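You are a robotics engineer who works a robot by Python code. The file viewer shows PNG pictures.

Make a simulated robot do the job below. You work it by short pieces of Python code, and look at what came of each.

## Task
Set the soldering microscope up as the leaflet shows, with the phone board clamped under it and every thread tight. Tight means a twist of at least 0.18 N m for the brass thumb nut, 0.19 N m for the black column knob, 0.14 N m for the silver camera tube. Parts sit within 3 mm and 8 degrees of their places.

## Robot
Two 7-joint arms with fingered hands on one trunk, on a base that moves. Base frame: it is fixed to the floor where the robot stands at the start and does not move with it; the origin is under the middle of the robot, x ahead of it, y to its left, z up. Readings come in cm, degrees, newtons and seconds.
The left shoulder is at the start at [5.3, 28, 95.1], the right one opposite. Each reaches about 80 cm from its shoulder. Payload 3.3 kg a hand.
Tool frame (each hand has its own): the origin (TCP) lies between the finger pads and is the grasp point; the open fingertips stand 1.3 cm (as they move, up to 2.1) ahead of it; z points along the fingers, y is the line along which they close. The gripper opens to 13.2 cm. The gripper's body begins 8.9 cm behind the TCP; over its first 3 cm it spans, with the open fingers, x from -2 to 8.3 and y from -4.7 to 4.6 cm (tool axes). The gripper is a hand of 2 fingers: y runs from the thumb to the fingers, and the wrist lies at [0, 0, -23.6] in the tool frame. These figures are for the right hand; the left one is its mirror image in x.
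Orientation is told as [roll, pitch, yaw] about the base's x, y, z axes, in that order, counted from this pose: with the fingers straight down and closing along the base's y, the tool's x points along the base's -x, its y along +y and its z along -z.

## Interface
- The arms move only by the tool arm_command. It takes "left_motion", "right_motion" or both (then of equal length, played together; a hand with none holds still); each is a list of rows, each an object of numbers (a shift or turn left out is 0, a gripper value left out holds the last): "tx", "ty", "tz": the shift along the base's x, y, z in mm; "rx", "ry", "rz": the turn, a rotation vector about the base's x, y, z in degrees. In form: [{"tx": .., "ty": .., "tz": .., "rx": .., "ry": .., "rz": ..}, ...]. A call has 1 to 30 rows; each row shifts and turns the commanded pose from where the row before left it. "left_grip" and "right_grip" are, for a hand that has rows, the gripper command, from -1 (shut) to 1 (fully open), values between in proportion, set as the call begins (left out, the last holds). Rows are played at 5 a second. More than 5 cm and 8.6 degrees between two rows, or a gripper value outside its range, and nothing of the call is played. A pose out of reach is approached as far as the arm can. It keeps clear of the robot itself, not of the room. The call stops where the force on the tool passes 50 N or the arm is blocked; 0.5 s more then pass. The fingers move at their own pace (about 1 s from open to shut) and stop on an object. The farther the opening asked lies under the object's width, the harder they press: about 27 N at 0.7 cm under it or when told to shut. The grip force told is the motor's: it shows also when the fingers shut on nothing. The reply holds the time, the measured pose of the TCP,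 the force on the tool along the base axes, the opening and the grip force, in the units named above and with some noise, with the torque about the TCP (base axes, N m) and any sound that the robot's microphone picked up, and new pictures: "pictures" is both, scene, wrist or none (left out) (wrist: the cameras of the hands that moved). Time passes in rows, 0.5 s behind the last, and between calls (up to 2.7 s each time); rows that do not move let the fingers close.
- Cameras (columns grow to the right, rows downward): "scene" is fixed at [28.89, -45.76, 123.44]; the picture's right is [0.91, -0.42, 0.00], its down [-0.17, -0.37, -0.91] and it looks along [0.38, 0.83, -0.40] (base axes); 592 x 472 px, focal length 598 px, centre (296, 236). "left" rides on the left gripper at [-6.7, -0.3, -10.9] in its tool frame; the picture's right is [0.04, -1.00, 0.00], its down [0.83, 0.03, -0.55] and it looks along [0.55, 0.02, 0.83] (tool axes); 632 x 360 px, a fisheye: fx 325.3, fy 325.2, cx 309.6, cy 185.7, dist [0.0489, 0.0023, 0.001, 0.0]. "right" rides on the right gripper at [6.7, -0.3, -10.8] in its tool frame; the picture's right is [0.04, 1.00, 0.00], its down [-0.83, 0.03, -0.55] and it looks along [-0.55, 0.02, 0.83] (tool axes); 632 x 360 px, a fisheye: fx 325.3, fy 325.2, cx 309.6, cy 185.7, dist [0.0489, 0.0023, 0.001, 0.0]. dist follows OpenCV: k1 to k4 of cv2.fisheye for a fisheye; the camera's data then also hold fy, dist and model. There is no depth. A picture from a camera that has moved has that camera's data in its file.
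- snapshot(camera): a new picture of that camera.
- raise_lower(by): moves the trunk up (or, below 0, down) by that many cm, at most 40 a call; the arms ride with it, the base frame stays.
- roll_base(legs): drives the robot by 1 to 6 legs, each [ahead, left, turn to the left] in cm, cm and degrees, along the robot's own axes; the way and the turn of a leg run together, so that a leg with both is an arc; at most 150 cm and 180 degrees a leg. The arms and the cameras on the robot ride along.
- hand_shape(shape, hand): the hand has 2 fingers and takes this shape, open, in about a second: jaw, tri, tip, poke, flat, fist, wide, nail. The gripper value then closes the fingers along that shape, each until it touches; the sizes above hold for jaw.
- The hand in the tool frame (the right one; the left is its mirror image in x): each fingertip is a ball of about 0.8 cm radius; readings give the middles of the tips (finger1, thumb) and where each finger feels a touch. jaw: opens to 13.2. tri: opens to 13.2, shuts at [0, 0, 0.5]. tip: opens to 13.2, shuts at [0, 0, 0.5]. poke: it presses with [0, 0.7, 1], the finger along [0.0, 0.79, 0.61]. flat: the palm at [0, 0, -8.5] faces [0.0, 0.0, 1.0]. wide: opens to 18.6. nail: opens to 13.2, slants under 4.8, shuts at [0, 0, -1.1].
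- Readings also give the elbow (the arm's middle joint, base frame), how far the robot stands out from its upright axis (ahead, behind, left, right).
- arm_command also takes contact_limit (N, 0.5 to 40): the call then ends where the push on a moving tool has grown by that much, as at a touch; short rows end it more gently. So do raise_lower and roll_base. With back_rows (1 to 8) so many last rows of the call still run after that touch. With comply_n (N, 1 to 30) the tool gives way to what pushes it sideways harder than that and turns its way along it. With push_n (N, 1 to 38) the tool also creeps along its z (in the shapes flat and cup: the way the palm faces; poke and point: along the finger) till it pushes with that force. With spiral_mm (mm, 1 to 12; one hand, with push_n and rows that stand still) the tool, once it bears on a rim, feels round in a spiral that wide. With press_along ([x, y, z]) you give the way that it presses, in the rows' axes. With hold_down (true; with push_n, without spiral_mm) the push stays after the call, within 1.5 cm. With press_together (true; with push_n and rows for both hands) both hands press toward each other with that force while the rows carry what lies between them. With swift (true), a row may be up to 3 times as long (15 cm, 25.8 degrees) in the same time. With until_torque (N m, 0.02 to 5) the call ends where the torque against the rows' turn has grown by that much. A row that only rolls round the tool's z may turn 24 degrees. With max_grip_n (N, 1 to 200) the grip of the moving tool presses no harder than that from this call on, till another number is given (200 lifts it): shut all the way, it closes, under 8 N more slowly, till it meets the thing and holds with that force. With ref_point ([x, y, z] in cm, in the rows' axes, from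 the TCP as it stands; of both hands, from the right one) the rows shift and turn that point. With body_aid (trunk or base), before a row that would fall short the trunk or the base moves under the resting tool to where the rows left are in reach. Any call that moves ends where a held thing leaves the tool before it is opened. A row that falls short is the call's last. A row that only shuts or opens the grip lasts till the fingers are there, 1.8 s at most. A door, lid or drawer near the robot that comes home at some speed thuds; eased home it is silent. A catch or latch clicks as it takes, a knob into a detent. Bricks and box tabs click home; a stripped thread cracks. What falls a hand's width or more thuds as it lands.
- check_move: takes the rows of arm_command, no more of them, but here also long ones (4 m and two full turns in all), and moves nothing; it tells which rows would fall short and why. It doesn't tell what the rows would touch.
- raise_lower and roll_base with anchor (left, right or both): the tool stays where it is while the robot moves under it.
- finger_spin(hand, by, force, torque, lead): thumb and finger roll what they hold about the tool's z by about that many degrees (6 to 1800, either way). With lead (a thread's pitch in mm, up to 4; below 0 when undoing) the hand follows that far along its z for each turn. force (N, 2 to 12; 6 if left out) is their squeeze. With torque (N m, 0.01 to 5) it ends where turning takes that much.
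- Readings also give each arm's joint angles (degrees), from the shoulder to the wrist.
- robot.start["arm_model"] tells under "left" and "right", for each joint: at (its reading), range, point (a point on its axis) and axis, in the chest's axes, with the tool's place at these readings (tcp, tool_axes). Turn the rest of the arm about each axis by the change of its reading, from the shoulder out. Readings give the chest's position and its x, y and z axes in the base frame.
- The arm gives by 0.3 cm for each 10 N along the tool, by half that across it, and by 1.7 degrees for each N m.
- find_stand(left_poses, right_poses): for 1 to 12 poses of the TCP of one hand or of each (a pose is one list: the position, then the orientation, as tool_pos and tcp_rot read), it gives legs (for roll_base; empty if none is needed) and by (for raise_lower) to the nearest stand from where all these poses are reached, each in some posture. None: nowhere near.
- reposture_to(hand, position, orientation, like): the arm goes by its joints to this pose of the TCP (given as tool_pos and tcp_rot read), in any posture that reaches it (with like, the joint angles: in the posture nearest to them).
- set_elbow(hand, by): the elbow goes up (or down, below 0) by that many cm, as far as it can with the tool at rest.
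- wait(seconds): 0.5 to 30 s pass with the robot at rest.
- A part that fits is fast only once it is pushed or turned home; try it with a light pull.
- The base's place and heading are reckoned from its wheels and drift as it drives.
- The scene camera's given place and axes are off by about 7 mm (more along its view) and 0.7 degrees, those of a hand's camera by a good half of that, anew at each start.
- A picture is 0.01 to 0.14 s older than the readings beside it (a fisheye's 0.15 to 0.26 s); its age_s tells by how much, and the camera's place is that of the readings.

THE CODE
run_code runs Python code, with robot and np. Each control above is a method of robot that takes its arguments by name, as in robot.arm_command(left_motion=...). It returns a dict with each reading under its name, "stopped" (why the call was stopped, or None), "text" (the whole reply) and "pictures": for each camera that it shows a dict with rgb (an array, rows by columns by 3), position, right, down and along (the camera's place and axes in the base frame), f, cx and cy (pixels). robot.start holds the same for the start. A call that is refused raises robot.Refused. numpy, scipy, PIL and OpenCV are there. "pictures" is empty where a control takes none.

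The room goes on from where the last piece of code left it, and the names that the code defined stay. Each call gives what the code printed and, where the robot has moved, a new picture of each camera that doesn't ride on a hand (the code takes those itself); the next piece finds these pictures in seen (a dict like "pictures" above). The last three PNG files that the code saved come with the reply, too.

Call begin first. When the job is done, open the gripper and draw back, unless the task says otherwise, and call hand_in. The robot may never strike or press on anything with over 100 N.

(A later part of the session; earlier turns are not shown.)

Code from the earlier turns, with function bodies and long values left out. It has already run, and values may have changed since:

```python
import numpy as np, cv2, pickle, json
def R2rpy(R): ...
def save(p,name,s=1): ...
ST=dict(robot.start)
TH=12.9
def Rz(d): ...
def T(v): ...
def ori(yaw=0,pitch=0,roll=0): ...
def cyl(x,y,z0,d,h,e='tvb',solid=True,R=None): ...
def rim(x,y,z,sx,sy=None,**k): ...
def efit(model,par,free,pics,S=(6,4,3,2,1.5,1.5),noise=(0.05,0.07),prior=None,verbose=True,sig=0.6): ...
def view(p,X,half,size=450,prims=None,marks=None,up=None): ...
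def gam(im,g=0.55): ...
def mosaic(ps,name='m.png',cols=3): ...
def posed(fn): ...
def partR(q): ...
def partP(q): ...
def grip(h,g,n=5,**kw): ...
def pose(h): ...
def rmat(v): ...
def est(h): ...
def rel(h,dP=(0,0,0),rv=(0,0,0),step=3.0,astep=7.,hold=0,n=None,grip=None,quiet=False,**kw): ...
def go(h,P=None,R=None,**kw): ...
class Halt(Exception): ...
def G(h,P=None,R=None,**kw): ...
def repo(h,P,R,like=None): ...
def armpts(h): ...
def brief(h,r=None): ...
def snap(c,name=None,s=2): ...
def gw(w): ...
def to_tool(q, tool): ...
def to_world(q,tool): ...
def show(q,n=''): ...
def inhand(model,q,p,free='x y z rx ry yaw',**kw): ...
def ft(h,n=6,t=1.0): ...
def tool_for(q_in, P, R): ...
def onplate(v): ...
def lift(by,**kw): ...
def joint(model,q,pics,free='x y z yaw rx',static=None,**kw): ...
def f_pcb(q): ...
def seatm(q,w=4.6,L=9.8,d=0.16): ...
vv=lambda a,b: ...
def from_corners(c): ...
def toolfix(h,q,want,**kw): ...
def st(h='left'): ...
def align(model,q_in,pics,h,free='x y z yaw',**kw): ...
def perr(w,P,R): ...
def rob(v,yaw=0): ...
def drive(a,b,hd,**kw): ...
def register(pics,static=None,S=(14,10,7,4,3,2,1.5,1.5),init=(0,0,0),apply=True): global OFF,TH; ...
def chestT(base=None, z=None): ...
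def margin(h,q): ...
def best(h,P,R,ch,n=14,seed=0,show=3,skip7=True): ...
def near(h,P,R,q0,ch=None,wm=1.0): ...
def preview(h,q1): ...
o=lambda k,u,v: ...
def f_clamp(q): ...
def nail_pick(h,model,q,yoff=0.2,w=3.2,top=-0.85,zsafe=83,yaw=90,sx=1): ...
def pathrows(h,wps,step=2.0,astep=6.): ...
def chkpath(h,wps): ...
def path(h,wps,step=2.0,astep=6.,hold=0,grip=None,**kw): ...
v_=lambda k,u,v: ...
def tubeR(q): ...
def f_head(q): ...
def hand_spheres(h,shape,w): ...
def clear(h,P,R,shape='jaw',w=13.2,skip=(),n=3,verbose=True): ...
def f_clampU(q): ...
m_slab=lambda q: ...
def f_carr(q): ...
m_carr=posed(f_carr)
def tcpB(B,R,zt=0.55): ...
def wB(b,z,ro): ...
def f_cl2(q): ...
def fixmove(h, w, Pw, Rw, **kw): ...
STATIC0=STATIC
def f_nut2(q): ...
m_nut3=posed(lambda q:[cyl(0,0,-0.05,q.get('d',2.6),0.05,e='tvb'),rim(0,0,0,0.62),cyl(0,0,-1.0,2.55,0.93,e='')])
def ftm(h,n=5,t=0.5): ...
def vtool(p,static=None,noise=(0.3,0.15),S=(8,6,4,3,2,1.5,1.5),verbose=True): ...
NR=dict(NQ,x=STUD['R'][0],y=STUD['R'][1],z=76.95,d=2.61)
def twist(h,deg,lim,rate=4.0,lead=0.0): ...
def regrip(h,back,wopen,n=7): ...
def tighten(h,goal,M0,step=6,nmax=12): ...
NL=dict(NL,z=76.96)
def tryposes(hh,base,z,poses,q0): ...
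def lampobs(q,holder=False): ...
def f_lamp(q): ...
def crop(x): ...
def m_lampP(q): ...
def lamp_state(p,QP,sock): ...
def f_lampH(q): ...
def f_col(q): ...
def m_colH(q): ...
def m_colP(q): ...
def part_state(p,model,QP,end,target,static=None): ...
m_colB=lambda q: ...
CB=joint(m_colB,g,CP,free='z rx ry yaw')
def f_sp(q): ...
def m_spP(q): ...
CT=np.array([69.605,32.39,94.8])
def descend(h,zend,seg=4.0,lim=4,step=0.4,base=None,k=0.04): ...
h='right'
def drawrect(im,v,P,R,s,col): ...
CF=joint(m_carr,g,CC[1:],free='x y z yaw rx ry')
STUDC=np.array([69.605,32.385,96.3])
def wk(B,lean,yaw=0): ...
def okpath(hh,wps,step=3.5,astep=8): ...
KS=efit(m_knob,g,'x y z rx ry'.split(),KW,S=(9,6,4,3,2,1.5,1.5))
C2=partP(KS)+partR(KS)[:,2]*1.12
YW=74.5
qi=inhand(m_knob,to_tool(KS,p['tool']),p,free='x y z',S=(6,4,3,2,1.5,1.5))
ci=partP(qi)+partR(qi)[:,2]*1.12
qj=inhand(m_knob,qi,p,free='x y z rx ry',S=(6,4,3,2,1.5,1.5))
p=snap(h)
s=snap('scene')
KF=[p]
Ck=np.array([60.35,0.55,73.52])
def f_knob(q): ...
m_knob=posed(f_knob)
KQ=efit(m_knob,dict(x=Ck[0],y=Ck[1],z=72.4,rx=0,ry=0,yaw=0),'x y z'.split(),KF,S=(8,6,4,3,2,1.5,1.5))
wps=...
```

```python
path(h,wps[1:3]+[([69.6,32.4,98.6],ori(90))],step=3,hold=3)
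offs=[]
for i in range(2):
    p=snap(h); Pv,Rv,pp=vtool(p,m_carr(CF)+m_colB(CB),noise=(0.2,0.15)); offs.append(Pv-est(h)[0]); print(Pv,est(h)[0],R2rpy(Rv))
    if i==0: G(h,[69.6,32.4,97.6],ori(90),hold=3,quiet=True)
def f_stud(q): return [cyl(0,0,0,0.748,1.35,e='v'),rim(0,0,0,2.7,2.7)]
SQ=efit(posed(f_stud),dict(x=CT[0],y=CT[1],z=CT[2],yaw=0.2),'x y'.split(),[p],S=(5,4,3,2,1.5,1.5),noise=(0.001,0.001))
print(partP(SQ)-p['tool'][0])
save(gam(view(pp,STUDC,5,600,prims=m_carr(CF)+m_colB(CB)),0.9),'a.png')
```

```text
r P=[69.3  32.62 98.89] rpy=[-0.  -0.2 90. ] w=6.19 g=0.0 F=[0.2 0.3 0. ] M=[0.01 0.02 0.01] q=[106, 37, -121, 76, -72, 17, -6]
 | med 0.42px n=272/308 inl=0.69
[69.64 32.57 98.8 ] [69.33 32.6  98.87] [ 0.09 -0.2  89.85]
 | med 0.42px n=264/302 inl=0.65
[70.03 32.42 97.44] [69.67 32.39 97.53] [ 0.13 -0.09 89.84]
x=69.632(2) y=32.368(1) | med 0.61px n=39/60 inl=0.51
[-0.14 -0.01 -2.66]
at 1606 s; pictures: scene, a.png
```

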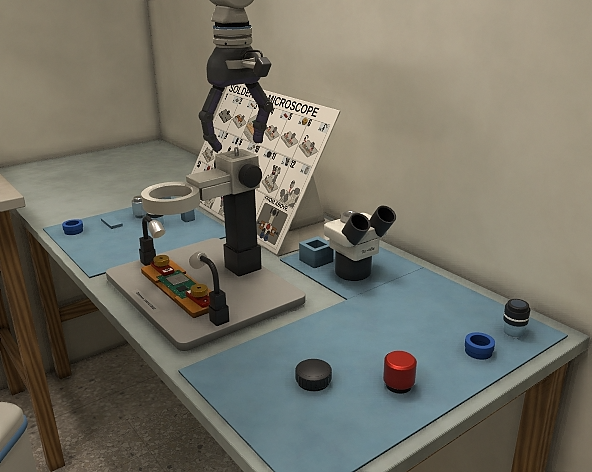

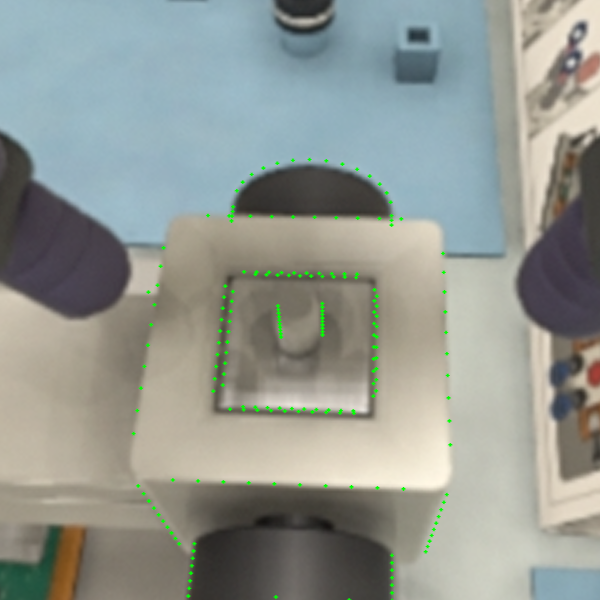

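```python
G(h,[69.25,32.39,97.6],ori(90),hold=3,quiet=True)
p=snap(h)
def f_stud(q): return [cyl(0,0,0,0.748,1.35,e='v'),rim(0,0,0,2.74,2.74)]
SQ=efit(posed(f_stud),dict(x=69.25,y=32.39,z=94.85,yaw=0.2),'x y z'.split(),[p],S=(6,5,4,3,2,1.5,1.5),noise=(0.001,0.001))
print('stud - tool',partP(SQ)-p['tool'][0],'est',est(h)[0],'pic',p['tool'][0])
Pv,Rv,pp=vtool(p,m_carr(CF)+m_colB(CB),noise=(0.3,0.15)); print(Pv)
Pv2,Rv2,pp2=vtool(p,STATIC0+m_nut3(NR)+m_nut3(NL)+[dict(x,e='') for x in m_carr(CF)],noise=(0.3,0.05)); print('by plate',Pv2)
save(gam(view(p,partP(SQ),4,700,prims=posed(f_stud)(SQ),marks=[p['tool'][0]-[0,0,p['tool'][0][2]-SQ['z']]]),0.9),'a.png'); save(p,'b.png',2)
```

```text
x=69.270(1) y=32.046(3) z=95.488(6) | med 0.21px n=53/60 inl=0.94
stud - tool [-0.11 -0.29 -2.  ] est [69.3  32.38 97.54] pic [69.38 32.34 97.49]
 | med 0.38px n=255/303 inl=0.68
[69.65 32.42 97.49]
 | med 0.34px n=147/343 inl=0.83
by plate [69.5  32.45 97.36]
at 1607 s; pictures: scene, a.png, b.png
```

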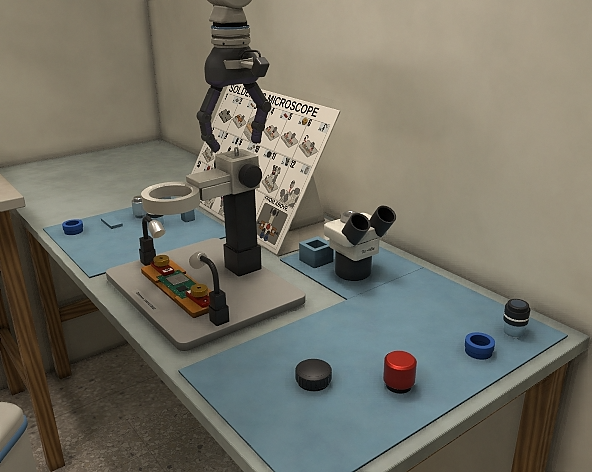

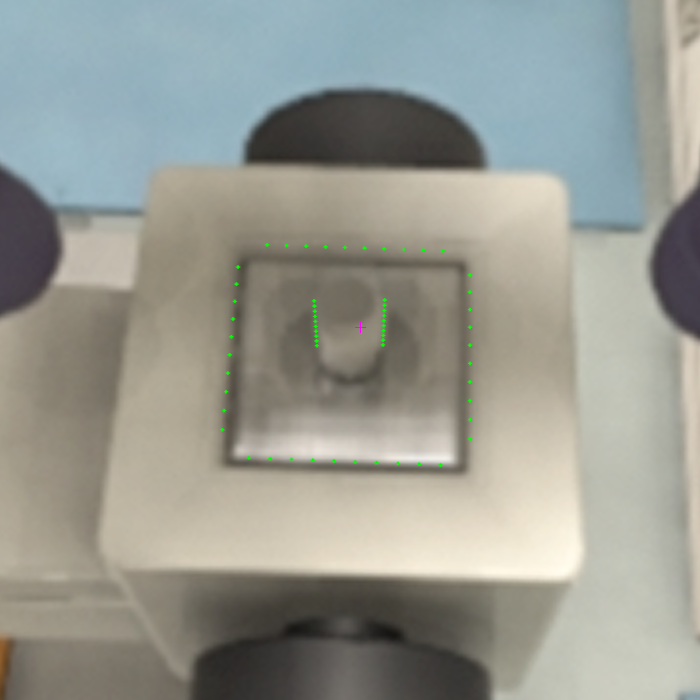

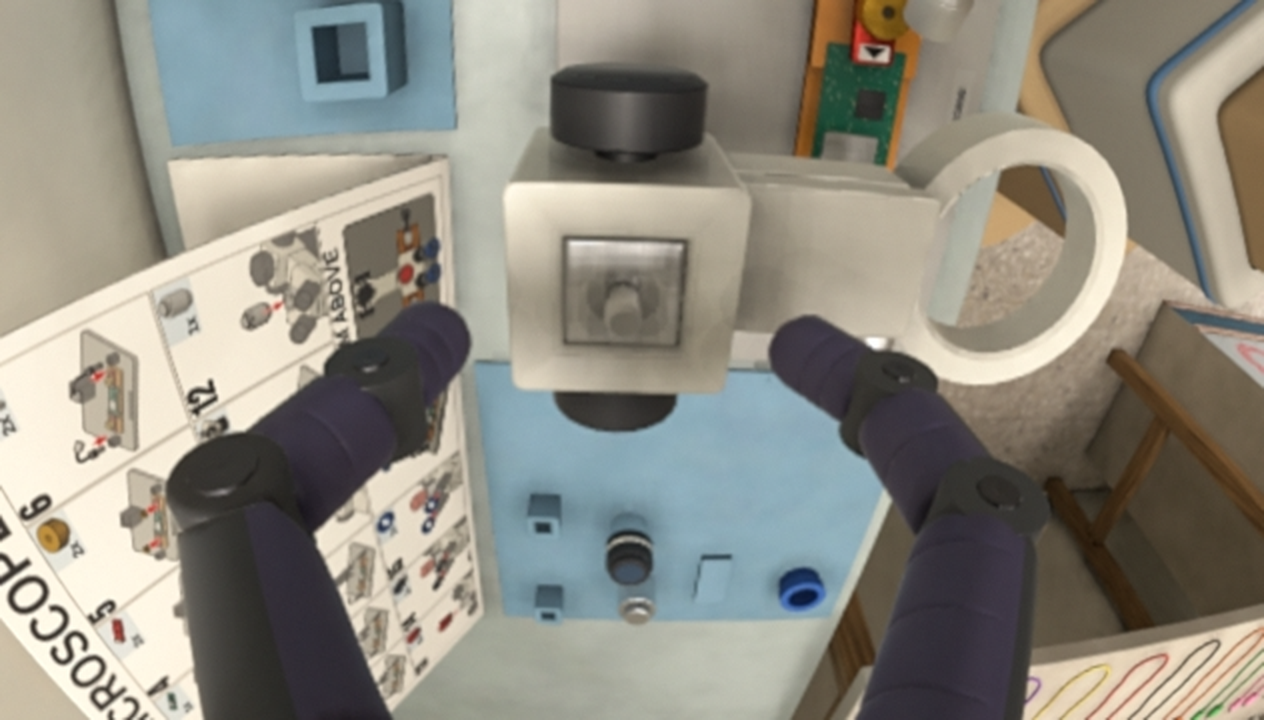

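```python
STUDV=np.array([69.55,32.37]); STUDK=np.array([69.22,32.34])
Ck=partP(KQ)*[1,1,0]+[0,0,72.43+1.1]
path(h,[([69.3,32.4,100],ori(90)),([69,18,99.3],ori(90)),([66,10,82],ori(70)),wk(Ck+[0,0,3.5],0,70)],step=3.5,grip=gw(5.9))
G(h,*wk(Ck,0,70),step=0.7,hold=3,contact_limit=2.5)
for i in range(3):
    p=snap(h); g=to_tool(dict(KQ,z=72.43),p['tool'])
    qa=inhand(m_knob,g,p,free='x y',S=(5,4,3,2,1.5,1.5)); qb=inhand(m_knob,qa,p,free='x y z',S=(3,2,1.5,1.5))
    e=(partP(qa)+partP(qb))/2-[0,0,1.1]-[0.0,0.03,0.48]; print(e,ST['right_fingertips'])
    if abs(e[0])<0.04 and abs(e[1])<0.08: break
    rel(h,p['tool'][1]@(e*[1,1,0.5]),n=1,hold=3,quiet=True)
```

```text
r P=[60.41  0.32 77.33] rpy=[-0.2  0.3 70.3] w=5.84 g=0.2 F=[-0.1 -0.2  0.9] M=[0.02 0.01 0.02] q=[65, 83, -124, 99, -31, -11, -14]
r P=[60.47  0.49 73.91] rpy=[-0.1  0.3 70.3] w=5.84 g=0.0 F=[ 0.1 -0.2 -0.3] M=[-0.01  0.01  0.  ] q=[56, 77, -122, 92, -25, -10, -13]
x=-0.114(1) y=0.186(1) | med 0.66px n=58/58 inl=0.59
  world [60.29  0.66 72.45] rx,ry,yaw [ 0.18  0.   -0.1 ]
x=-0.063(1) y=0.181(1) z=1.391(2) | med 0.22px n=57/58 inl=0.89
  world [60.28  0.62 72.58] rx,ry,yaw [ 0.18  0.   -0.1 ]
[-0.09  0.15 -0.12] [[0.08, 3.71, 0.54], [-0.04, -3.81, 0.45]]
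x=-0.113(1) y=0.061(1) | med 0.49px n=58/58 inl=0.76
  world [60.34  0.69 72.47] rx,ry,yaw [ 0.05  0.01 -0.05]
x=-0.071(1) y=0.062(1) z=1.451(2) | med 0.22px n=58/58 inl=0.88
  world [60.33  0.65 72.56] rx,ry,yaw [ 0.05  0.01 -0.05]
[-0.09  0.03 -0.08] [[0.08, 3.71, 0.54], [-0.04, -3.81, 0.45]]
x=0.126(1) y=0.014(1) | med 0.22px n=56/56 inl=0.91
  world [60.35  0.55 72.43] rx,ry,yaw [0.07 0.   0.03]
x=0.131(1) y=0.013(1) z=1.600(2) | med 0.21px n=56/56 inl=0.91
  world [60.35  0.54 72.44] rx,ry,yaw [0.07 0.   0.03]
[ 0.13 -0.02  0.03] [[0.08, 3.71, 0.54], [-0.04, -3.81, 0.45]]
at 1616 s; pictures: scene
```

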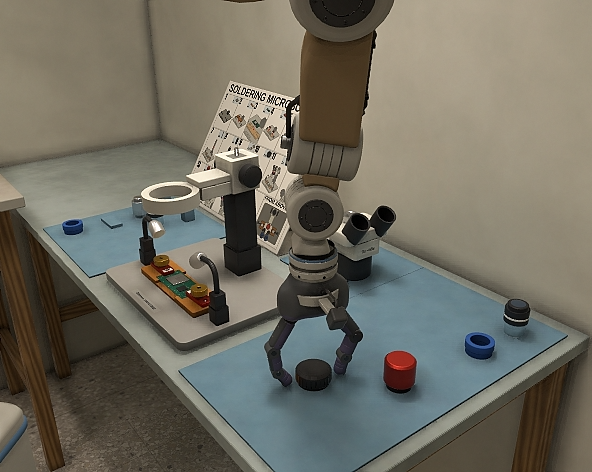

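```python
okk=False
for i in range(5):
    p=snap(h); qb=inhand(m_knob,dict(qb,x=0),p,free='x y z',S=(5,4,3,2,1.5,1.5))
    e=partP(qb)-[0,0,1.1]-[0.01,0.03,0.48]; print(e)
    if abs(e[0])<0.04 and abs(e[1])<0.1 and abs(e[2])<0.15: okk=True; break
    rel(h,p['tool'][1]@(e*[0.7,0.7,0.5]),n=1,hold=3,quiet=True)
if okk:
    grip(h,-1,9,max_grip_n=5); print(ST['right_fingertips'])
    p=snap(h); QI=inhand(m_knob,qb,p,free='x y z',S=(5,4,3,2,1.5,1.5))
    rel(h,[0,0,0.6],n=2,hold=4)
    p=snap(h); Q=inhand(m_knob,QI,p,free='x y z',S=(5,4,3,2,1.5,1.5))
```

```text
x=-0.061(1) y=0.050(1) z=1.545(2) | med 0.17px n=57/57 inl=0.86
  world [60.36  0.57 72.47] rx,ry,yaw [ 0.04 -0.    0.04]
[-0.07  0.02 -0.03]
x=-0.042(1) y=0.051(1) z=1.545(2) | med 0.21px n=57/57 inl=0.86
  world [60.36  0.56 72.48] rx,ry,yaw [ 0.03 -0.    0.05]
[-0.05  0.02 -0.03]
x=0.067(1) y=-0.033(1) z=1.587(2) | med 0.22px n=56/56 inl=0.89
  world [60.38  0.52 72.48] rx,ry,yaw [ 0.05 -0.02  0.06]
[ 0.06 -0.06  0.01]
x=0.015(1) y=0.040(1) z=1.515(2) | med 0.18px n=56/56 inl=0.86
  world [60.35  0.53 72.51] rx,ry,yaw [ 0.03 -0.01  0.07]
[ 0.    0.01 -0.06]
r P=[60.35  0.55 73.94] rpy=[-0.1  0.3 70.3] w=4.19 g=5.1 F=[0.1 0.1 0.1] M=[-0.   -0.02  0.02] q=[56, 77, -121, 93, -25, -10, -13] | right_touch: [[0.0, 2.33, 0.5], [0.02, -2.29, 0.47]]
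[[0.08, 3.0, 0.48], [-0.02, -2.82, 0.46]]
x=0.005(2) y=0.120(1) z=1.515(3) | med 0.31px n=43/51 inl=0.72
  world [60.27  0.56 72.48] rx,ry,yaw [ 0.01 -0.    0.07]
r P=[60.37  0.67 74.61] rpy=[-0.1  0.3 70.3] w=4.22 g=4.6 F=[ 0.2  0.1 -0.3] M=[ 0.01 -0.01 -0.01] q=[57, 78, -121, 94, -27, -11, -14] | right_touch: [[-0.02, 2.37, 0.46], [-0.03, -2.24, 0.47]]
x=0.008(2) y=0.123(1) z=1.517(3) | med 0.44px n=47/51 inl=0.81
  world [60.28  0.63 73.1 ] rx,ry,yaw [ 0.01 -0.    0.07]
at 1623 s; pictures: scene
```

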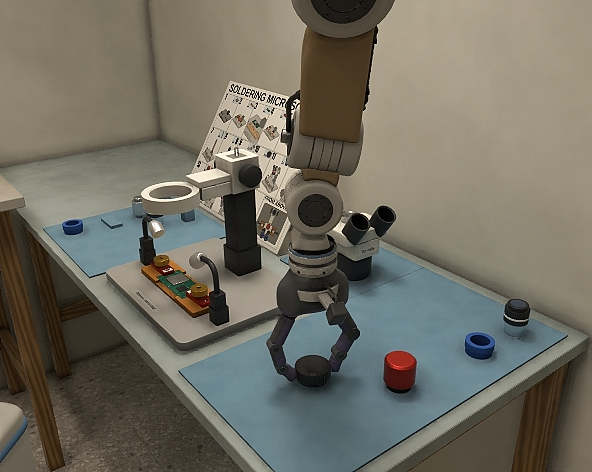

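```python
QI=Q; Rn=ori(90)
Pt=np.r_[STUDK-(Rn@partP(QI))[:2],96.3+0.5+QI['z']]
legs=[[([66,10,75.5],ori(80))],[([68.5,19,84],ori(88))],[([69,22,99],Rn)],[(Pt+[0,0,0.7],Rn),(Pt,Rn)]]
for lg in legs:
    path(h,lg,step=1.3,astep=4,hold=1 if lg is not legs[-1] else 3)
    p=snap(h); Q=inhand(m_knob,Q,p,free='x y z',S=(5,4,3,2,1.5,1.5))
    if np.linalg.norm(partP(Q)-partP(QI))>0.2: print('creeping'); break
else:
    Pv,Rv,pp=vtool2(p,m_carr(CF),m_knob(to_world(Q,p['tool'])),noise=(0.3,0.15),S=(8,6,4,3,2,1.5,1.5)); w_=to_world(Q,(Pv,Rv)); print(Pv,partP(w_)[:2]-STUDV,partP(w_)[2])
    s=snap('scene')
    mosaic([gam(view(pp,STUDC,7,600,prims=m_carr(CF)+m_knob(w_)),0.8),gam(view(s,STUDC+[0,0,0.5],4.5,600,up=[0,0,1]),0.6)],'a.png')
```

```text
r P=[66.01 10.11 75.53] rpy=[ 0.1  0.  79.3] w=4.22 g=5.4 F=[ 1.1 -0.7 -0.9] M=[-0.02  0.01  0.01] q=[65, 65, -115, 83, -40, -5, -16] | right_touch: [[0.04, 2.4, 0.52], [0.01, -2.26, 0.5]]
x=0.001(1) y=0.126(1) z=1.535(2) | med 0.21px n=48/51 inl=0.90
  world [65.91 10.06 73.98] rx,ry,yaw [0.34 0.1  9.44]
r P=[68.45 18.86 84.  ] rpy=[ 0.2 -0.1 87.8] w=4.22 g=4.5 F=[ 0.5 -0.1 -1.8] M=[0.01 0.02 0.02] q=[82, 59, -114, 86, -59, -2, -15] | right_touch: [[0.01, 2.41, 0.47], [0.04, -2.32, 0.44]]
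x=-0.019(1) y=0.131(1) z=1.559(2) | med 0.16px n=44/50 inl=0.84
  world [68.36 18.98 82.43] rx,ry,yaw [ 0.36  0.19 17.71]
r P=[68.77 22.03 99.03] rpy=[ 0.   0.2 89.9] w=4.22 g=4.9 F=[ 0.3  0.4 -0.7] M=[ 0.    0.   -0.01] q=[110, 57, -119, 95, -77, 9, -8] | right_touch: [[0.02, 2.38, 0.46], [-0.02, -2.3, 0.48]]
x=-0.020(1) y=0.133(1) z=1.569(2) | med 0.19px n=48/50 inl=0.81
  world [68.79 22.04 97.43] rx,ry,yaw [ 0.2   0.13 19.74]
r P=[69.24 32.51 98.39] rpy=[-0.2 -0.1 90. ] w=4.22 g=5.1 F=[ 0.3  0.1 -0.7] M=[0.02 0.03 0.02] q=[104, 37, -117, 76, -74, 14, -7] | right_touch: [[-0.03, 2.46, 0.48], [0.01, -2.31, 0.36]]
x=-0.027(1) y=0.130(1) z=1.560(2) | med 0.13px n=45/50 inl=0.87
  world [69.19 32.43 96.79] rx,ry,yaw [ 0.35  0.02 19.79]
Traceback (most recent call last):
  File "code261", line 9, in <module>
    Pv,Rv,pp=vtool2(p,m_carr(CF),m_knob(to_world(Q,p['tool'])),noise=(0.3,0.15),S=(8,6,4,3,2,1.5,1.5)); w_=to_world(Q,(Pv,Rv)); print(Pv,partP(w_)[:2]-STUDV,partP(w_)[2])
             ^^^^^^
NameError: name 'vtool2' is not defined
at 1633 s; pictures: scene
```

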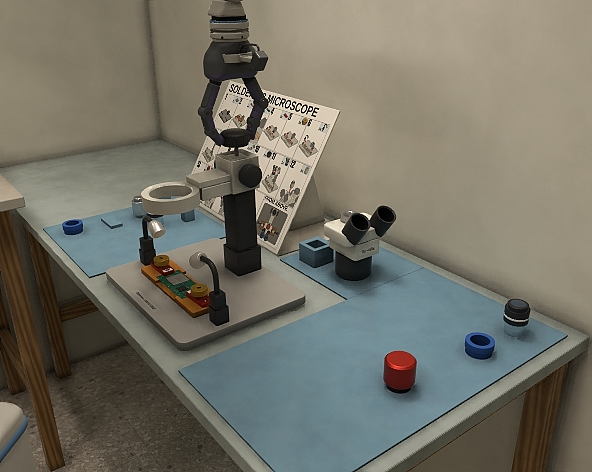

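```python
def vtool2(p,static,occl,noise=(0.15,0.15),S=(6,4,3,2,1.5,1.5)):
    return vtool(p,list(static)+[dict(x,e='') for x in occl],noise=noise,S=S)
def meas():
    p=snap(h); 
    p_=dict(p); settool_=None
    Pv,Rv,pp=vtool2(p,m_carr(CF),m_knob(to_world(Q,p['tool'])),noise=(0.3,0.15),S=(10,8,6,4,3,2,1.5,1.5)); w_=to_world(Q,(Pv,Rv))
    d=STUDV-partP(w_)[:2]; dk=STUDK-partP(to_world(Q,est(h)))[:2]; print('vis',d,'kin',dk,'z',partP(w_)[2]); return d,dk,pp,w_
d,dk,pp,w_=meas()
if np.linalg.norm(d-dk)<0.2:
    rel(h,np.r_[d,-0.2],n=1,hold=2,quiet=True)
    d,dk,pp,w_=meas()
    if np.linalg.norm(d)>0.05: rel(h,np.r_[d*0.7,0],n=1,hold=1,quiet=True)
    r=rel(h,[0,0,-1.3],n=11,contact_limit=1.5)
    p=snap(h); Q2=inhand(m_knob,Q,p,free='x y z rx ry',S=(5,4,3,2,1.5,1.5))
s=snap('scene')
mosaic([gam(view(pp,STUDC,7,600,prims=m_carr(CF)+m_knob(w_)),0.8),gam(view(s,STUDC+[0,0,0.5],4.5,600,up=[0,0,1]),0.6)],'a.png')
```

```text
| med 0.40px n=152/174 inl=0.72
vis [ 0.08 -0.12] kin [ 0.03 -0.1 ] z 96.86499808455027
 | med 0.41px n=156/175 inl=0.65
vis [-0.02 -0.13] kin [-0.12 -0.09] z 96.70344332117843
r P=[69.44 32.35 97.11] rpy=[ 0.  0. 90.] w=4.19 g=4.7 F=[ 1.4  1.2 -1.3] M=[ 0.    0.01 -0.05] q=[102, 38, -117, 76, -73, 13, -7] STOP:stopped in row 11 (right hand): the force on the tool changed by as much as was asked; the commanded pose now lies on the row's line, as far along as the tool got | right_touch: [[0.04, 2.46, 0.51], [-0.02, -2.21, 0.39]] / stopped in row 11 (right hand): the force on the tool changed by as much as was asked; the commanded pose now lies on the row's line, as far along as the tool got
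x=-0.055(4) y=0.174(2) z=1.589(4) rx=-0.230(124) ry=-0.982(90) | med 0.19px n=46/52 inl=0.83
  world [69.28 32.39 95.51] rx,ry,yaw [ 0.44 -0.91 19.8 ]
at 1637 s; pictures: scene, a.png
```

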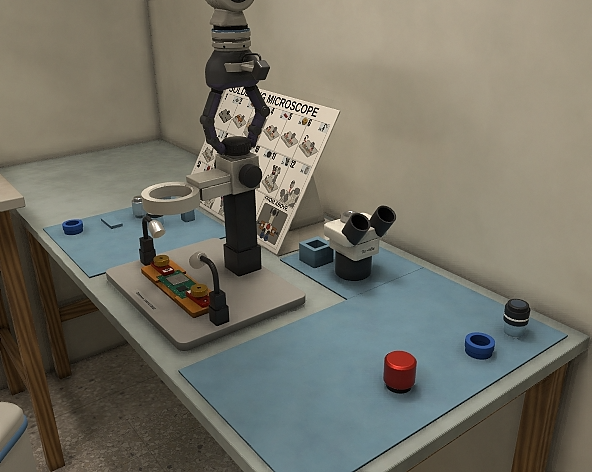

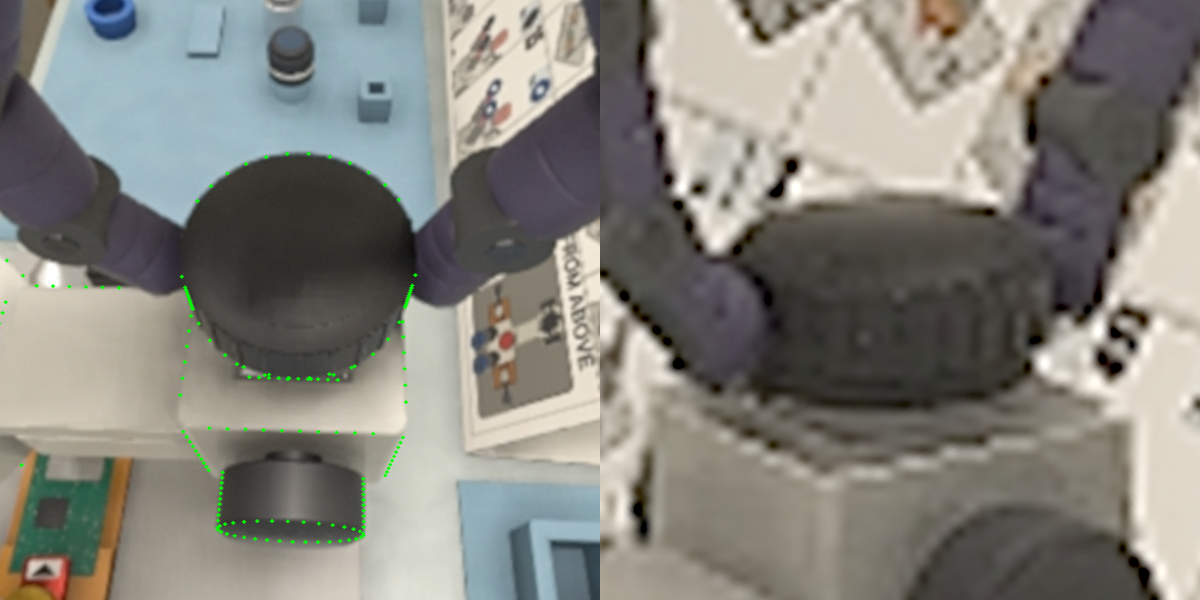

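```python
import inspect
F,M,sd=ftm(h,3); print(F.round(2),M.round(3),sd.round(3)); print(pose(h)); print(est(h))
p=snap('right','k0.png')
print(ST.keys())
```

```text
[ 1.22  1.04 -0.62] [-0.01  0.02  0.02] [0.03 0.03 0.03]
(array([69.44, 32.36, 97.11]), array([[ 0., -1.,  0.],
       [-1., -0.,  0.],
       [ 0.,  0., -1.]]))
(array([69.45, 32.34, 97.1 ]), array([[ 0., -1.,  0.],
       [-1., -0.,  0.],
       [-0., -0., -1.]]))
dict_keys(['stopped', 'text', 'time_s', 'left_tool_pos', 'left_tcp_rot', 'left_contact_force', 'left_ft_torque', 'left_gripper_width', 'left_grasp_force', 'left_shape', 'left_fingertips', 'left_joint angles', 'left_elbow', 'right_tool_pos', 'right_tcp_rot', 'right_contact_force', 'right_ft_torque', 'right_gripper_width', 'right_grasp_force', 'right_shape', 'right_fingertips', 'right_joint angles', 'right_elbow', 'trunk travel left (down, up)', 'robot x, y, heading', 'stands out', 'chest position', 'chest axes', 'pictures', 'arm_model', "left joints allow a turn about the tool's z of", "right joints allow a turn about the tool's z of", 'left_mean force', 'right_mean force', 'left hand out of reach, approached as far as the arm can', 'right hand out of reach, approached as far as the arm can', 'right_touch', 'stopped in row 14 (right hand)', 'stopped in row 9 (right hand)', 'left_touch', 'stopped in row 13 (left hand)', 'stopped in row 7 (left hand)', 'stopped in row 9 (left hand)', 'stopped in row 5 (left hand)', 'stopped in row 8 (left hand)', 'stopped in row 20 (left hand)', 'stopped in row 7 (right hand)', 'stopped in row 10 (right hand)', 'stopped in row 5 (right hand)', 'stopped in row 4 (right hand)', 'stopped in row 2 (right hand)', 'stopped in row 13 (right hand)', 'fingers rolled', 'strokes', 'stopped in row 12 (left hand)', 'stopped in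 row 14 (left hand)', 'stopped in row 3 (right hand)', 'stopped in row 6 (right hand)', 'stopped in row 11 (right hand)'])
at 1638 s; pictures: scene, k0.png
```

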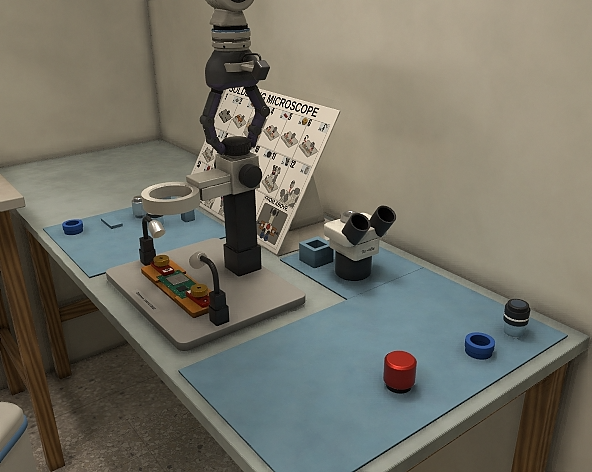

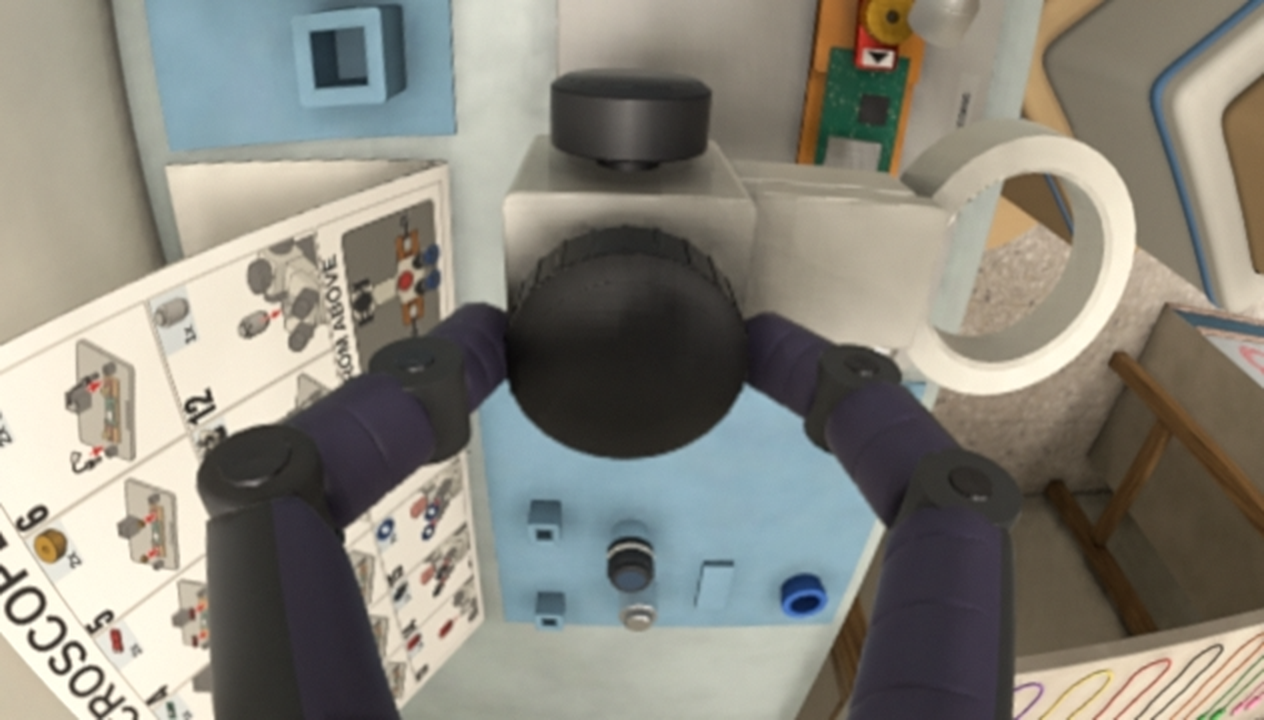

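```python
def Bv(v): 
    w=Rz(TH)@np.asarray(v,float)
    if np.linalg.norm(T(w)-v)>1e-6: w=Rz(-TH)@np.asarray(v,float)
    assert np.linalg.norm(T(w)-v)<1e-6
    return w
print(Bv([1,0,0]))
rel(h,[0.03,0.03,0],n=1,hold=1)
r=rel(h,[0,0,0],[0,0,-120],n=24,push_n=2,until_torque=0.1,ref_point=list(Bv([-0.12,0,0])))
print(r['text'][:1500])
F,M,sd=ftm(h,3); print(F.round(2),M.round(3))
p=snap('right','k0.png')
```

```text
[0.97 0.23 0.  ]
r P=[69.44 32.36 97.11] rpy=[ 0.  0. 90.] w=4.18 g=5.3 F=[ 0.3  0.9 -1.1] M=[-0.01  0.02  0.02] q=[102, 38, -117, 76, -73, 13, -7] | right_touch: [[0.0, 2.43, 0.57], [-0.05, -2.21, 0.35]]
r P=[69.24 32.13 97.07] rpy=[  0.1   0.  -29.8] w=4.18 g=4.9 F=[1.4 0.9 1.9] M=[ 0.02 -0.03  0.02] q=[92, 40, -96, 71, -85, 3, 106] | right_touch: [[0.04, 2.38, 0.61], [-0.06, -2.21, 0.43]]
time_s: 1644.1
left_tool_pos: [5.49, 66.54, 109.89]
left_tcp_rot: [-0.1, -0.2, -121.9]
left_contact_force: [0.2, 0.1, 0.4]
left_ft_torque: [-0.02, -0.04, 0.0]
left_gripper_width: 5.79
left_grasp_force: 0.1
left_shape: jaw
left_fingertips: [[-0.06, 3.7, 0.51], [0.02, -3.8, 0.58]]
left_joint angles: [117.7, 29.0, -97.3, 119.3, -83.7, 23.7, 89.8]
left_elbow: [-14.58, 71.07, 141.23]
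right_tool_pos: [60.39, 47.22, 97.07]
right_tcp_rot: [0.1, 0.0, -16.4]
right_contact_force: [1.2, 1.2, 1.9]
right_ft_torque: [0.03, -0.02, 0.02]
right_gripper_width: 4.18
right_grasp_force: 4.9
right_shape: tip
right_fingertips: [[0.02, 3.1, 0.49], [0.02, -2.96, 0.56]]
right_touch: [[0.04, 2.38, 0.61], [-0.06, -2.21, 0.43]]
right_joint angles: [91.9, 39.6, -96.5, 71.4, -85.0, 2.7, 106.5]
right_elbow: [56.78, 27.09, 129.42]
right joints allow a turn about the tool's z of: [60.0, -290.0]
trunk travel left (down, up): [-57.3, 18.8]
robot x, y, heading: [5.33, 27.98, 58.2]
stands out: [51.9, 30.2, 45.6, 51.0]
chest position: [5.63, 28.44, 129.21]
chest axes: [[0.5256, 0.8506, -0.0118], [-0.8507, 0.5256, 0.0005], [0.0067, 0.0098, 0.9999]]
[1.77 1.29 1.77] [ 0.03 -0.03  0.02]
at 1646 s; pictures: scene, k0.png
```

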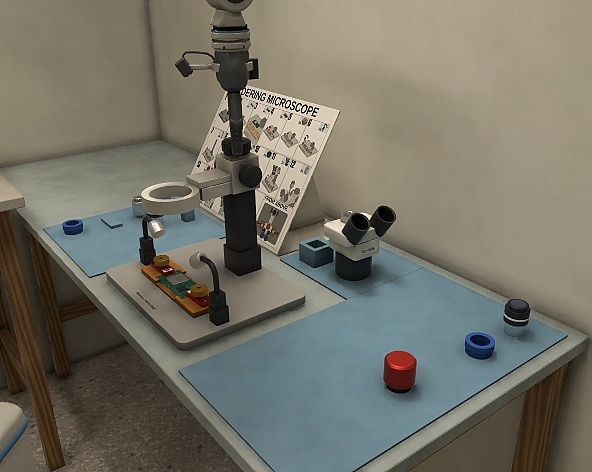

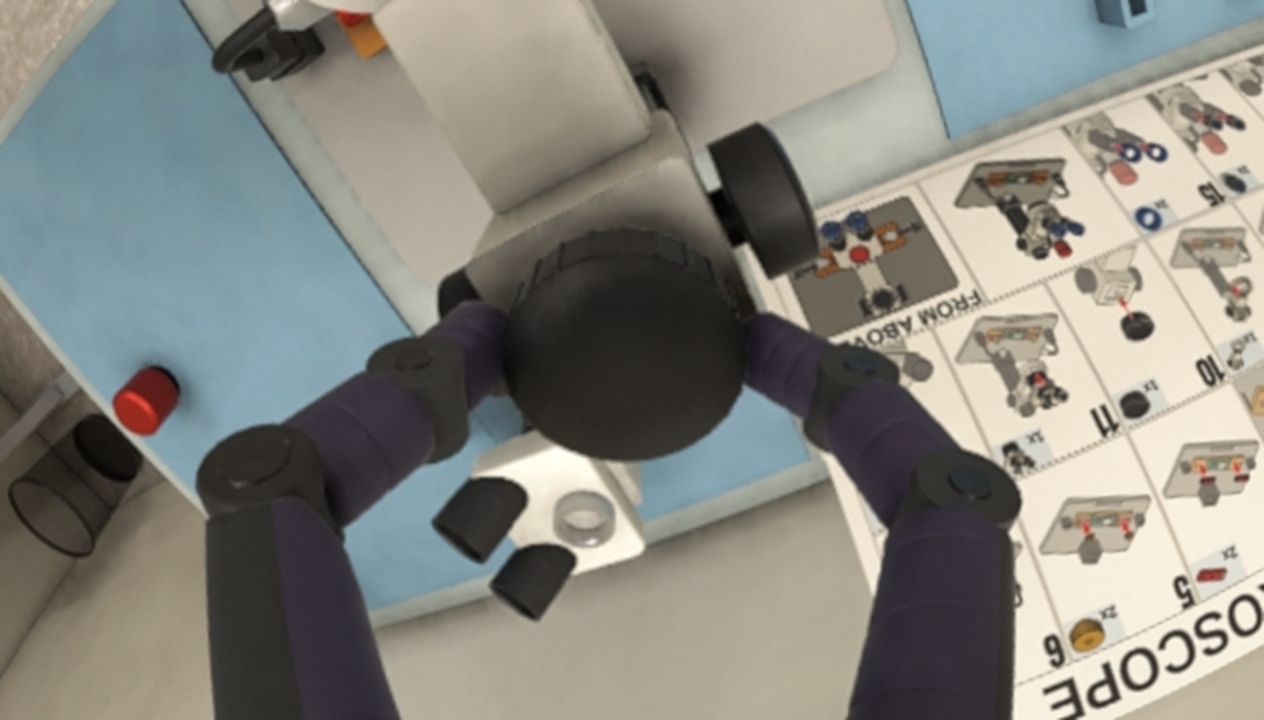

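```python
rel(h,[0.06,0.06,0],n=1,hold=2)
for i in range(2):
    rel(h,[0,0,0.08],n=1,hold=2,quiet=True); F,M,sd=ftm(h,2); print(pose(h)[0],F.round(2),ST['right_touch'])
rel(h,[0,0,-0.12],n=1,hold=2)
```

```text
r P=[69.26 32.15 97.09] rpy=[ -0.1  -0.1 -29.6] w=4.18 g=5.2 F=[0.2 0.1 1.2] M=[ 0.01 -0.01  0.03] q=[94, 39, -100, 72, -83, 5, 107] | right_touch: [[0.08, 2.37, 0.63], [0.06, -2.25, 0.45]]
[69.27 32.16 97.1 ] [ 0.09 -0.3  -0.28] [[-0.01, 2.38, 0.63], [-0.12, -2.28, 0.49]]
[69.3  32.25 97.13] [ 0.6   0.42 -0.24] [[0.01, 2.43, 0.52], [0.01, -2.34, 0.53]]
r P=[69.3  32.24 97.11] rpy=[ -0.1   0.  -29.7] w=4.19 g=4.8 F=[1.  0.7 1.1] M=[ 0.03 -0.03  0.  ] q=[97, 39, -105, 73, -80, 8, 109] | right_touch: [[0.03, 2.33, 0.46], [-0.01, -2.31, 0.5]]
at 1651 s; pictures: scene
```

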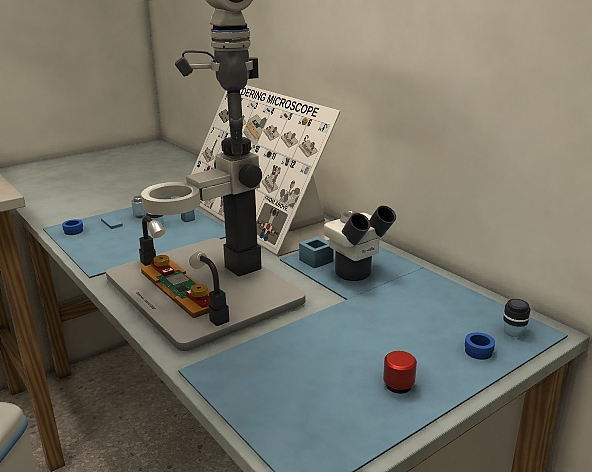

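```python
grip(h,gw(6.0),4)
pk=[snap('right')]
for i in range(2):
    rel(h,[0,0,0],[0,0,120],astep=8,hold=2); pk.append(snap('right'))
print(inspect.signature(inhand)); 
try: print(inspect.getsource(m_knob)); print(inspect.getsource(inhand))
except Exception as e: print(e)
mosaic([view(p,[69.3,32.35,96.5],5,400) for p in pk],'k1.png') if True else None
```

```text
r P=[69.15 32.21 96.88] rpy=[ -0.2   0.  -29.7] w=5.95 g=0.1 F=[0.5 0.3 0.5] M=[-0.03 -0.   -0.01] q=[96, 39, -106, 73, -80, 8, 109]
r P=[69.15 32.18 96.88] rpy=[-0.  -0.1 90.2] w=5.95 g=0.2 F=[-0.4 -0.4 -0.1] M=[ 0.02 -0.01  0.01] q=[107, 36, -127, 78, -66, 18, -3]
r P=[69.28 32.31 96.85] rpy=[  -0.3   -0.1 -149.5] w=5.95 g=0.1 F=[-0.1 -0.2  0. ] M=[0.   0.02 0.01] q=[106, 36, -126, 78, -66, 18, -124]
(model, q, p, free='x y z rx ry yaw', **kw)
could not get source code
at 1660 s; pictures: scene, k1.png
```

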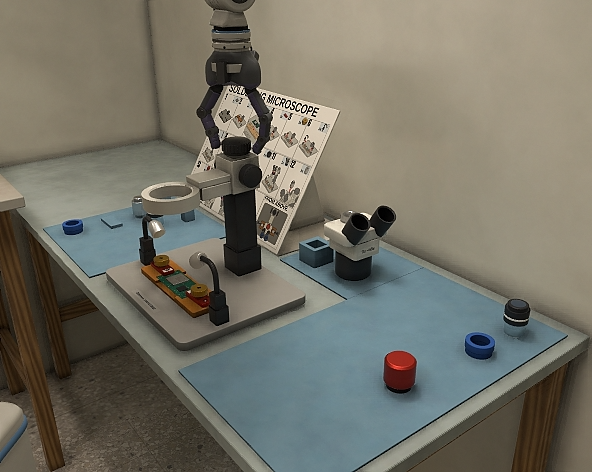

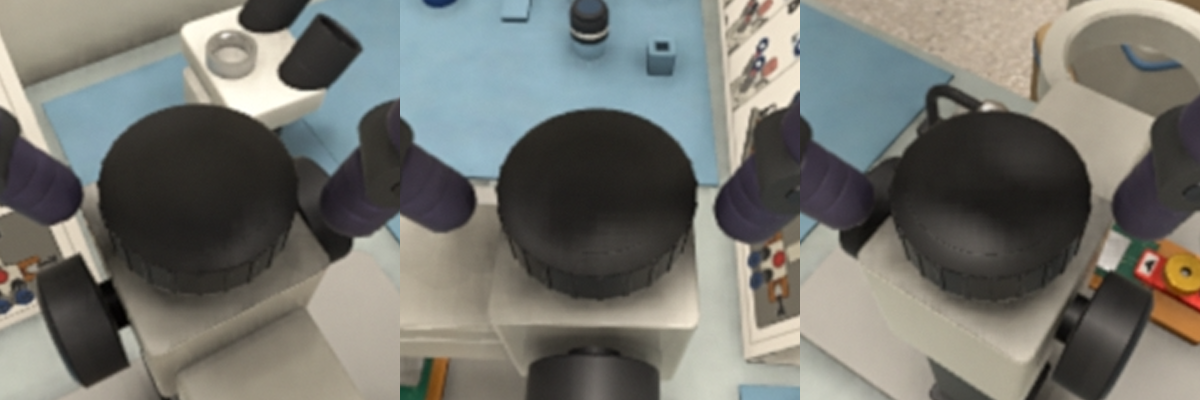

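```python
KC=np.array([69.33,32.29])
go(h,[KC[0],KC[1],96.85],ori(-135+0*1),hold=2) if False else None
P,R=est(h)
go(h,[KC[0],KC[1],96.85],R,hold=2)
grip(h,-1,7,max_grip_n=8)
r,done,mz=twist(h,270,0.1,rate=6,lead=0.12) if False else (None,None,None)
for k in range(2):
    r,done,mz=twist(h,135,0.1,rate=6,lead=0.12)
    print(pose(h)[0],ST['right_touch'])
    if r['stopped']: break
p=snap('right','k0.png')
```

```text
r P=[69.35 32.33 96.79] rpy=[  -0.3   -0.1 -149.8] w=5.95 g=0.1 F=[-0.  -0.2 -0. ] M=[0.03 0.   0.02] q=[106, 36, -126, 77, -66, 18, -124]
r P=[69.35 32.35 96.76] rpy=[  -0.3   -0.1 -149.7] w=4.21 g=8.2 F=[-0.1  0.   0. ] M=[-0.    0.03 -0.02] q=[106, 36, -126, 77, -66, 18, -124] | right_touch: [[0.06, 2.34, 0.53], [0.03, -2.31, 0.42]]
turned 135 F [0.1 0.5 0.1] Mz 0.0 w 4.2 q7 7 | None
[69.37 32.34 96.71] [[-0.07, 2.37, 0.53], [0.03, -2.35, 0.41]]
turned 135 F [0.4 1.  0.2] Mz 0.014 w 4.2 q7 142 | None
[69.34 32.35 96.72] [[-0.01, 2.38, 0.55], [-0.02, -2.29, 0.39]]
at 1676 s; pictures: scene, k0.png
```

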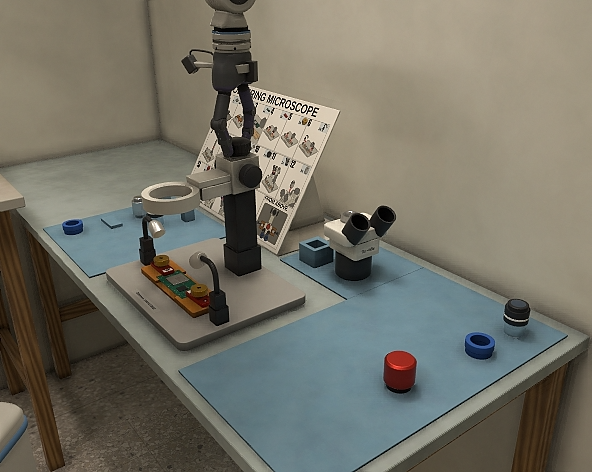

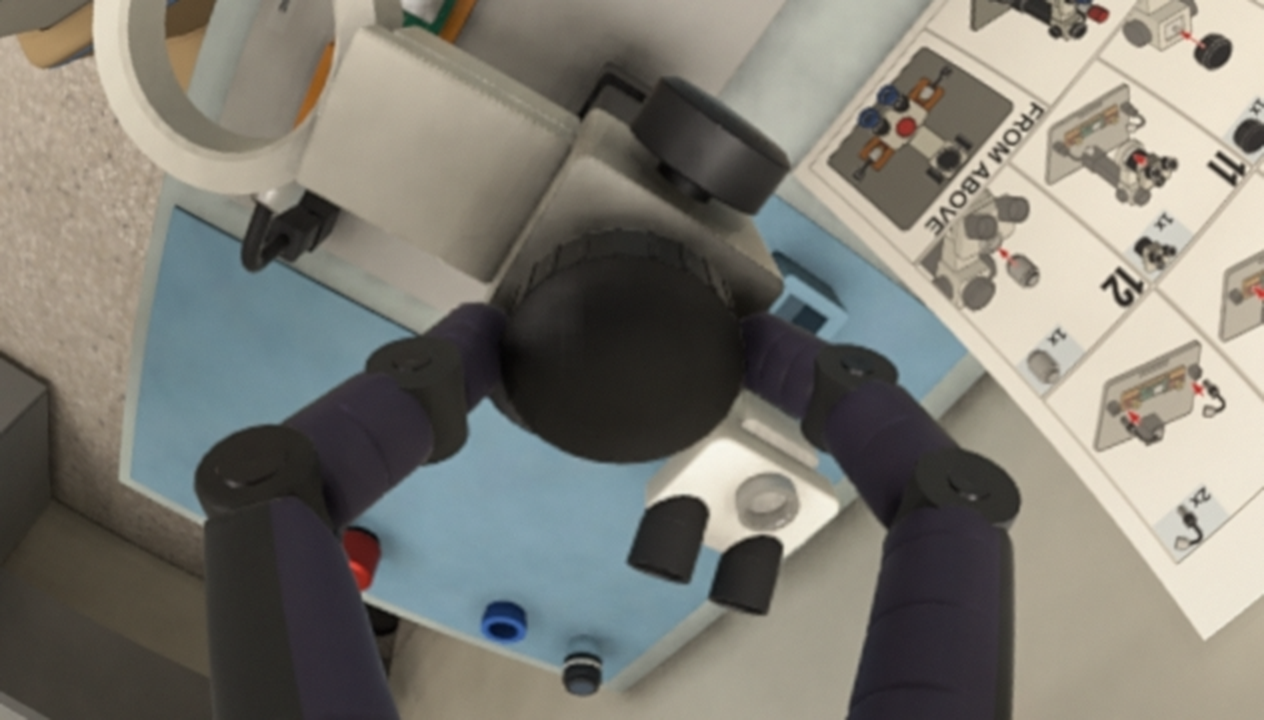

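```python
def stroke(h,zT,back=270,fwd=270,wopen=5.8,lim=0.1,lead=0.12,C=None):
    z=est(h)[1][:,2]
    grip(h,gw(wopen),4,quiet=True)
    rel(h,[0,0,0],-z*back/2,astep=8,quiet=True); rel(h,[0,0,0],-z*back/2,astep=8,quiet=True)
    P,R=est(h); y=np.degrees(np.arctan2(-R[0,1],R[1,1]))
    go(h,[C[0],C[1],zT],ori(y),hold=2,quiet=True)
    F0,M0,_=ftm(h,3)
    grip(h,-1,7,quiet=True); F,M,_=ftm(h,1)
    print('regrip',pose(h)[0],'F',(F-F0).round(1),'M0',M0.round(3),'w',ST[h+'_gripper_width'])
    tot=0
    for k in range(2):
        r,done,mz=twist(h,fwd/2,lim,rate=6,lead=lead); tot+=done
        if r['stopped']: break
    return r,tot,M0
print(ori(30).round(2), est(h)[1].round(2))
r,tot,M0=stroke(h,96.72,C=KC)
p=snap('right','k0.png')
```

```text
[[-0.87 -0.5   0.  ]
 [-0.5   0.87  0.  ]
 [ 0.    0.   -1.  ]] [[-0.5   0.86 -0.  ]
 [ 0.86  0.5   0.01]
 [ 0.01  0.   -1.  ]]
regrip [69.41 32.32 96.71] F [0.3 0.6 0.1] M0 [ 0.02 -0.   -0.02] w 4.21
turned 135 F [-0.2  0.   0.1] Mz 0.02 w 4.21 q7 6 | None
turned 135 F [ 1.5  1.5 -0.2] Mz 0.017 w 4.21 q7 142 | None
at 1703 s; pictures: scene, k0.png
```

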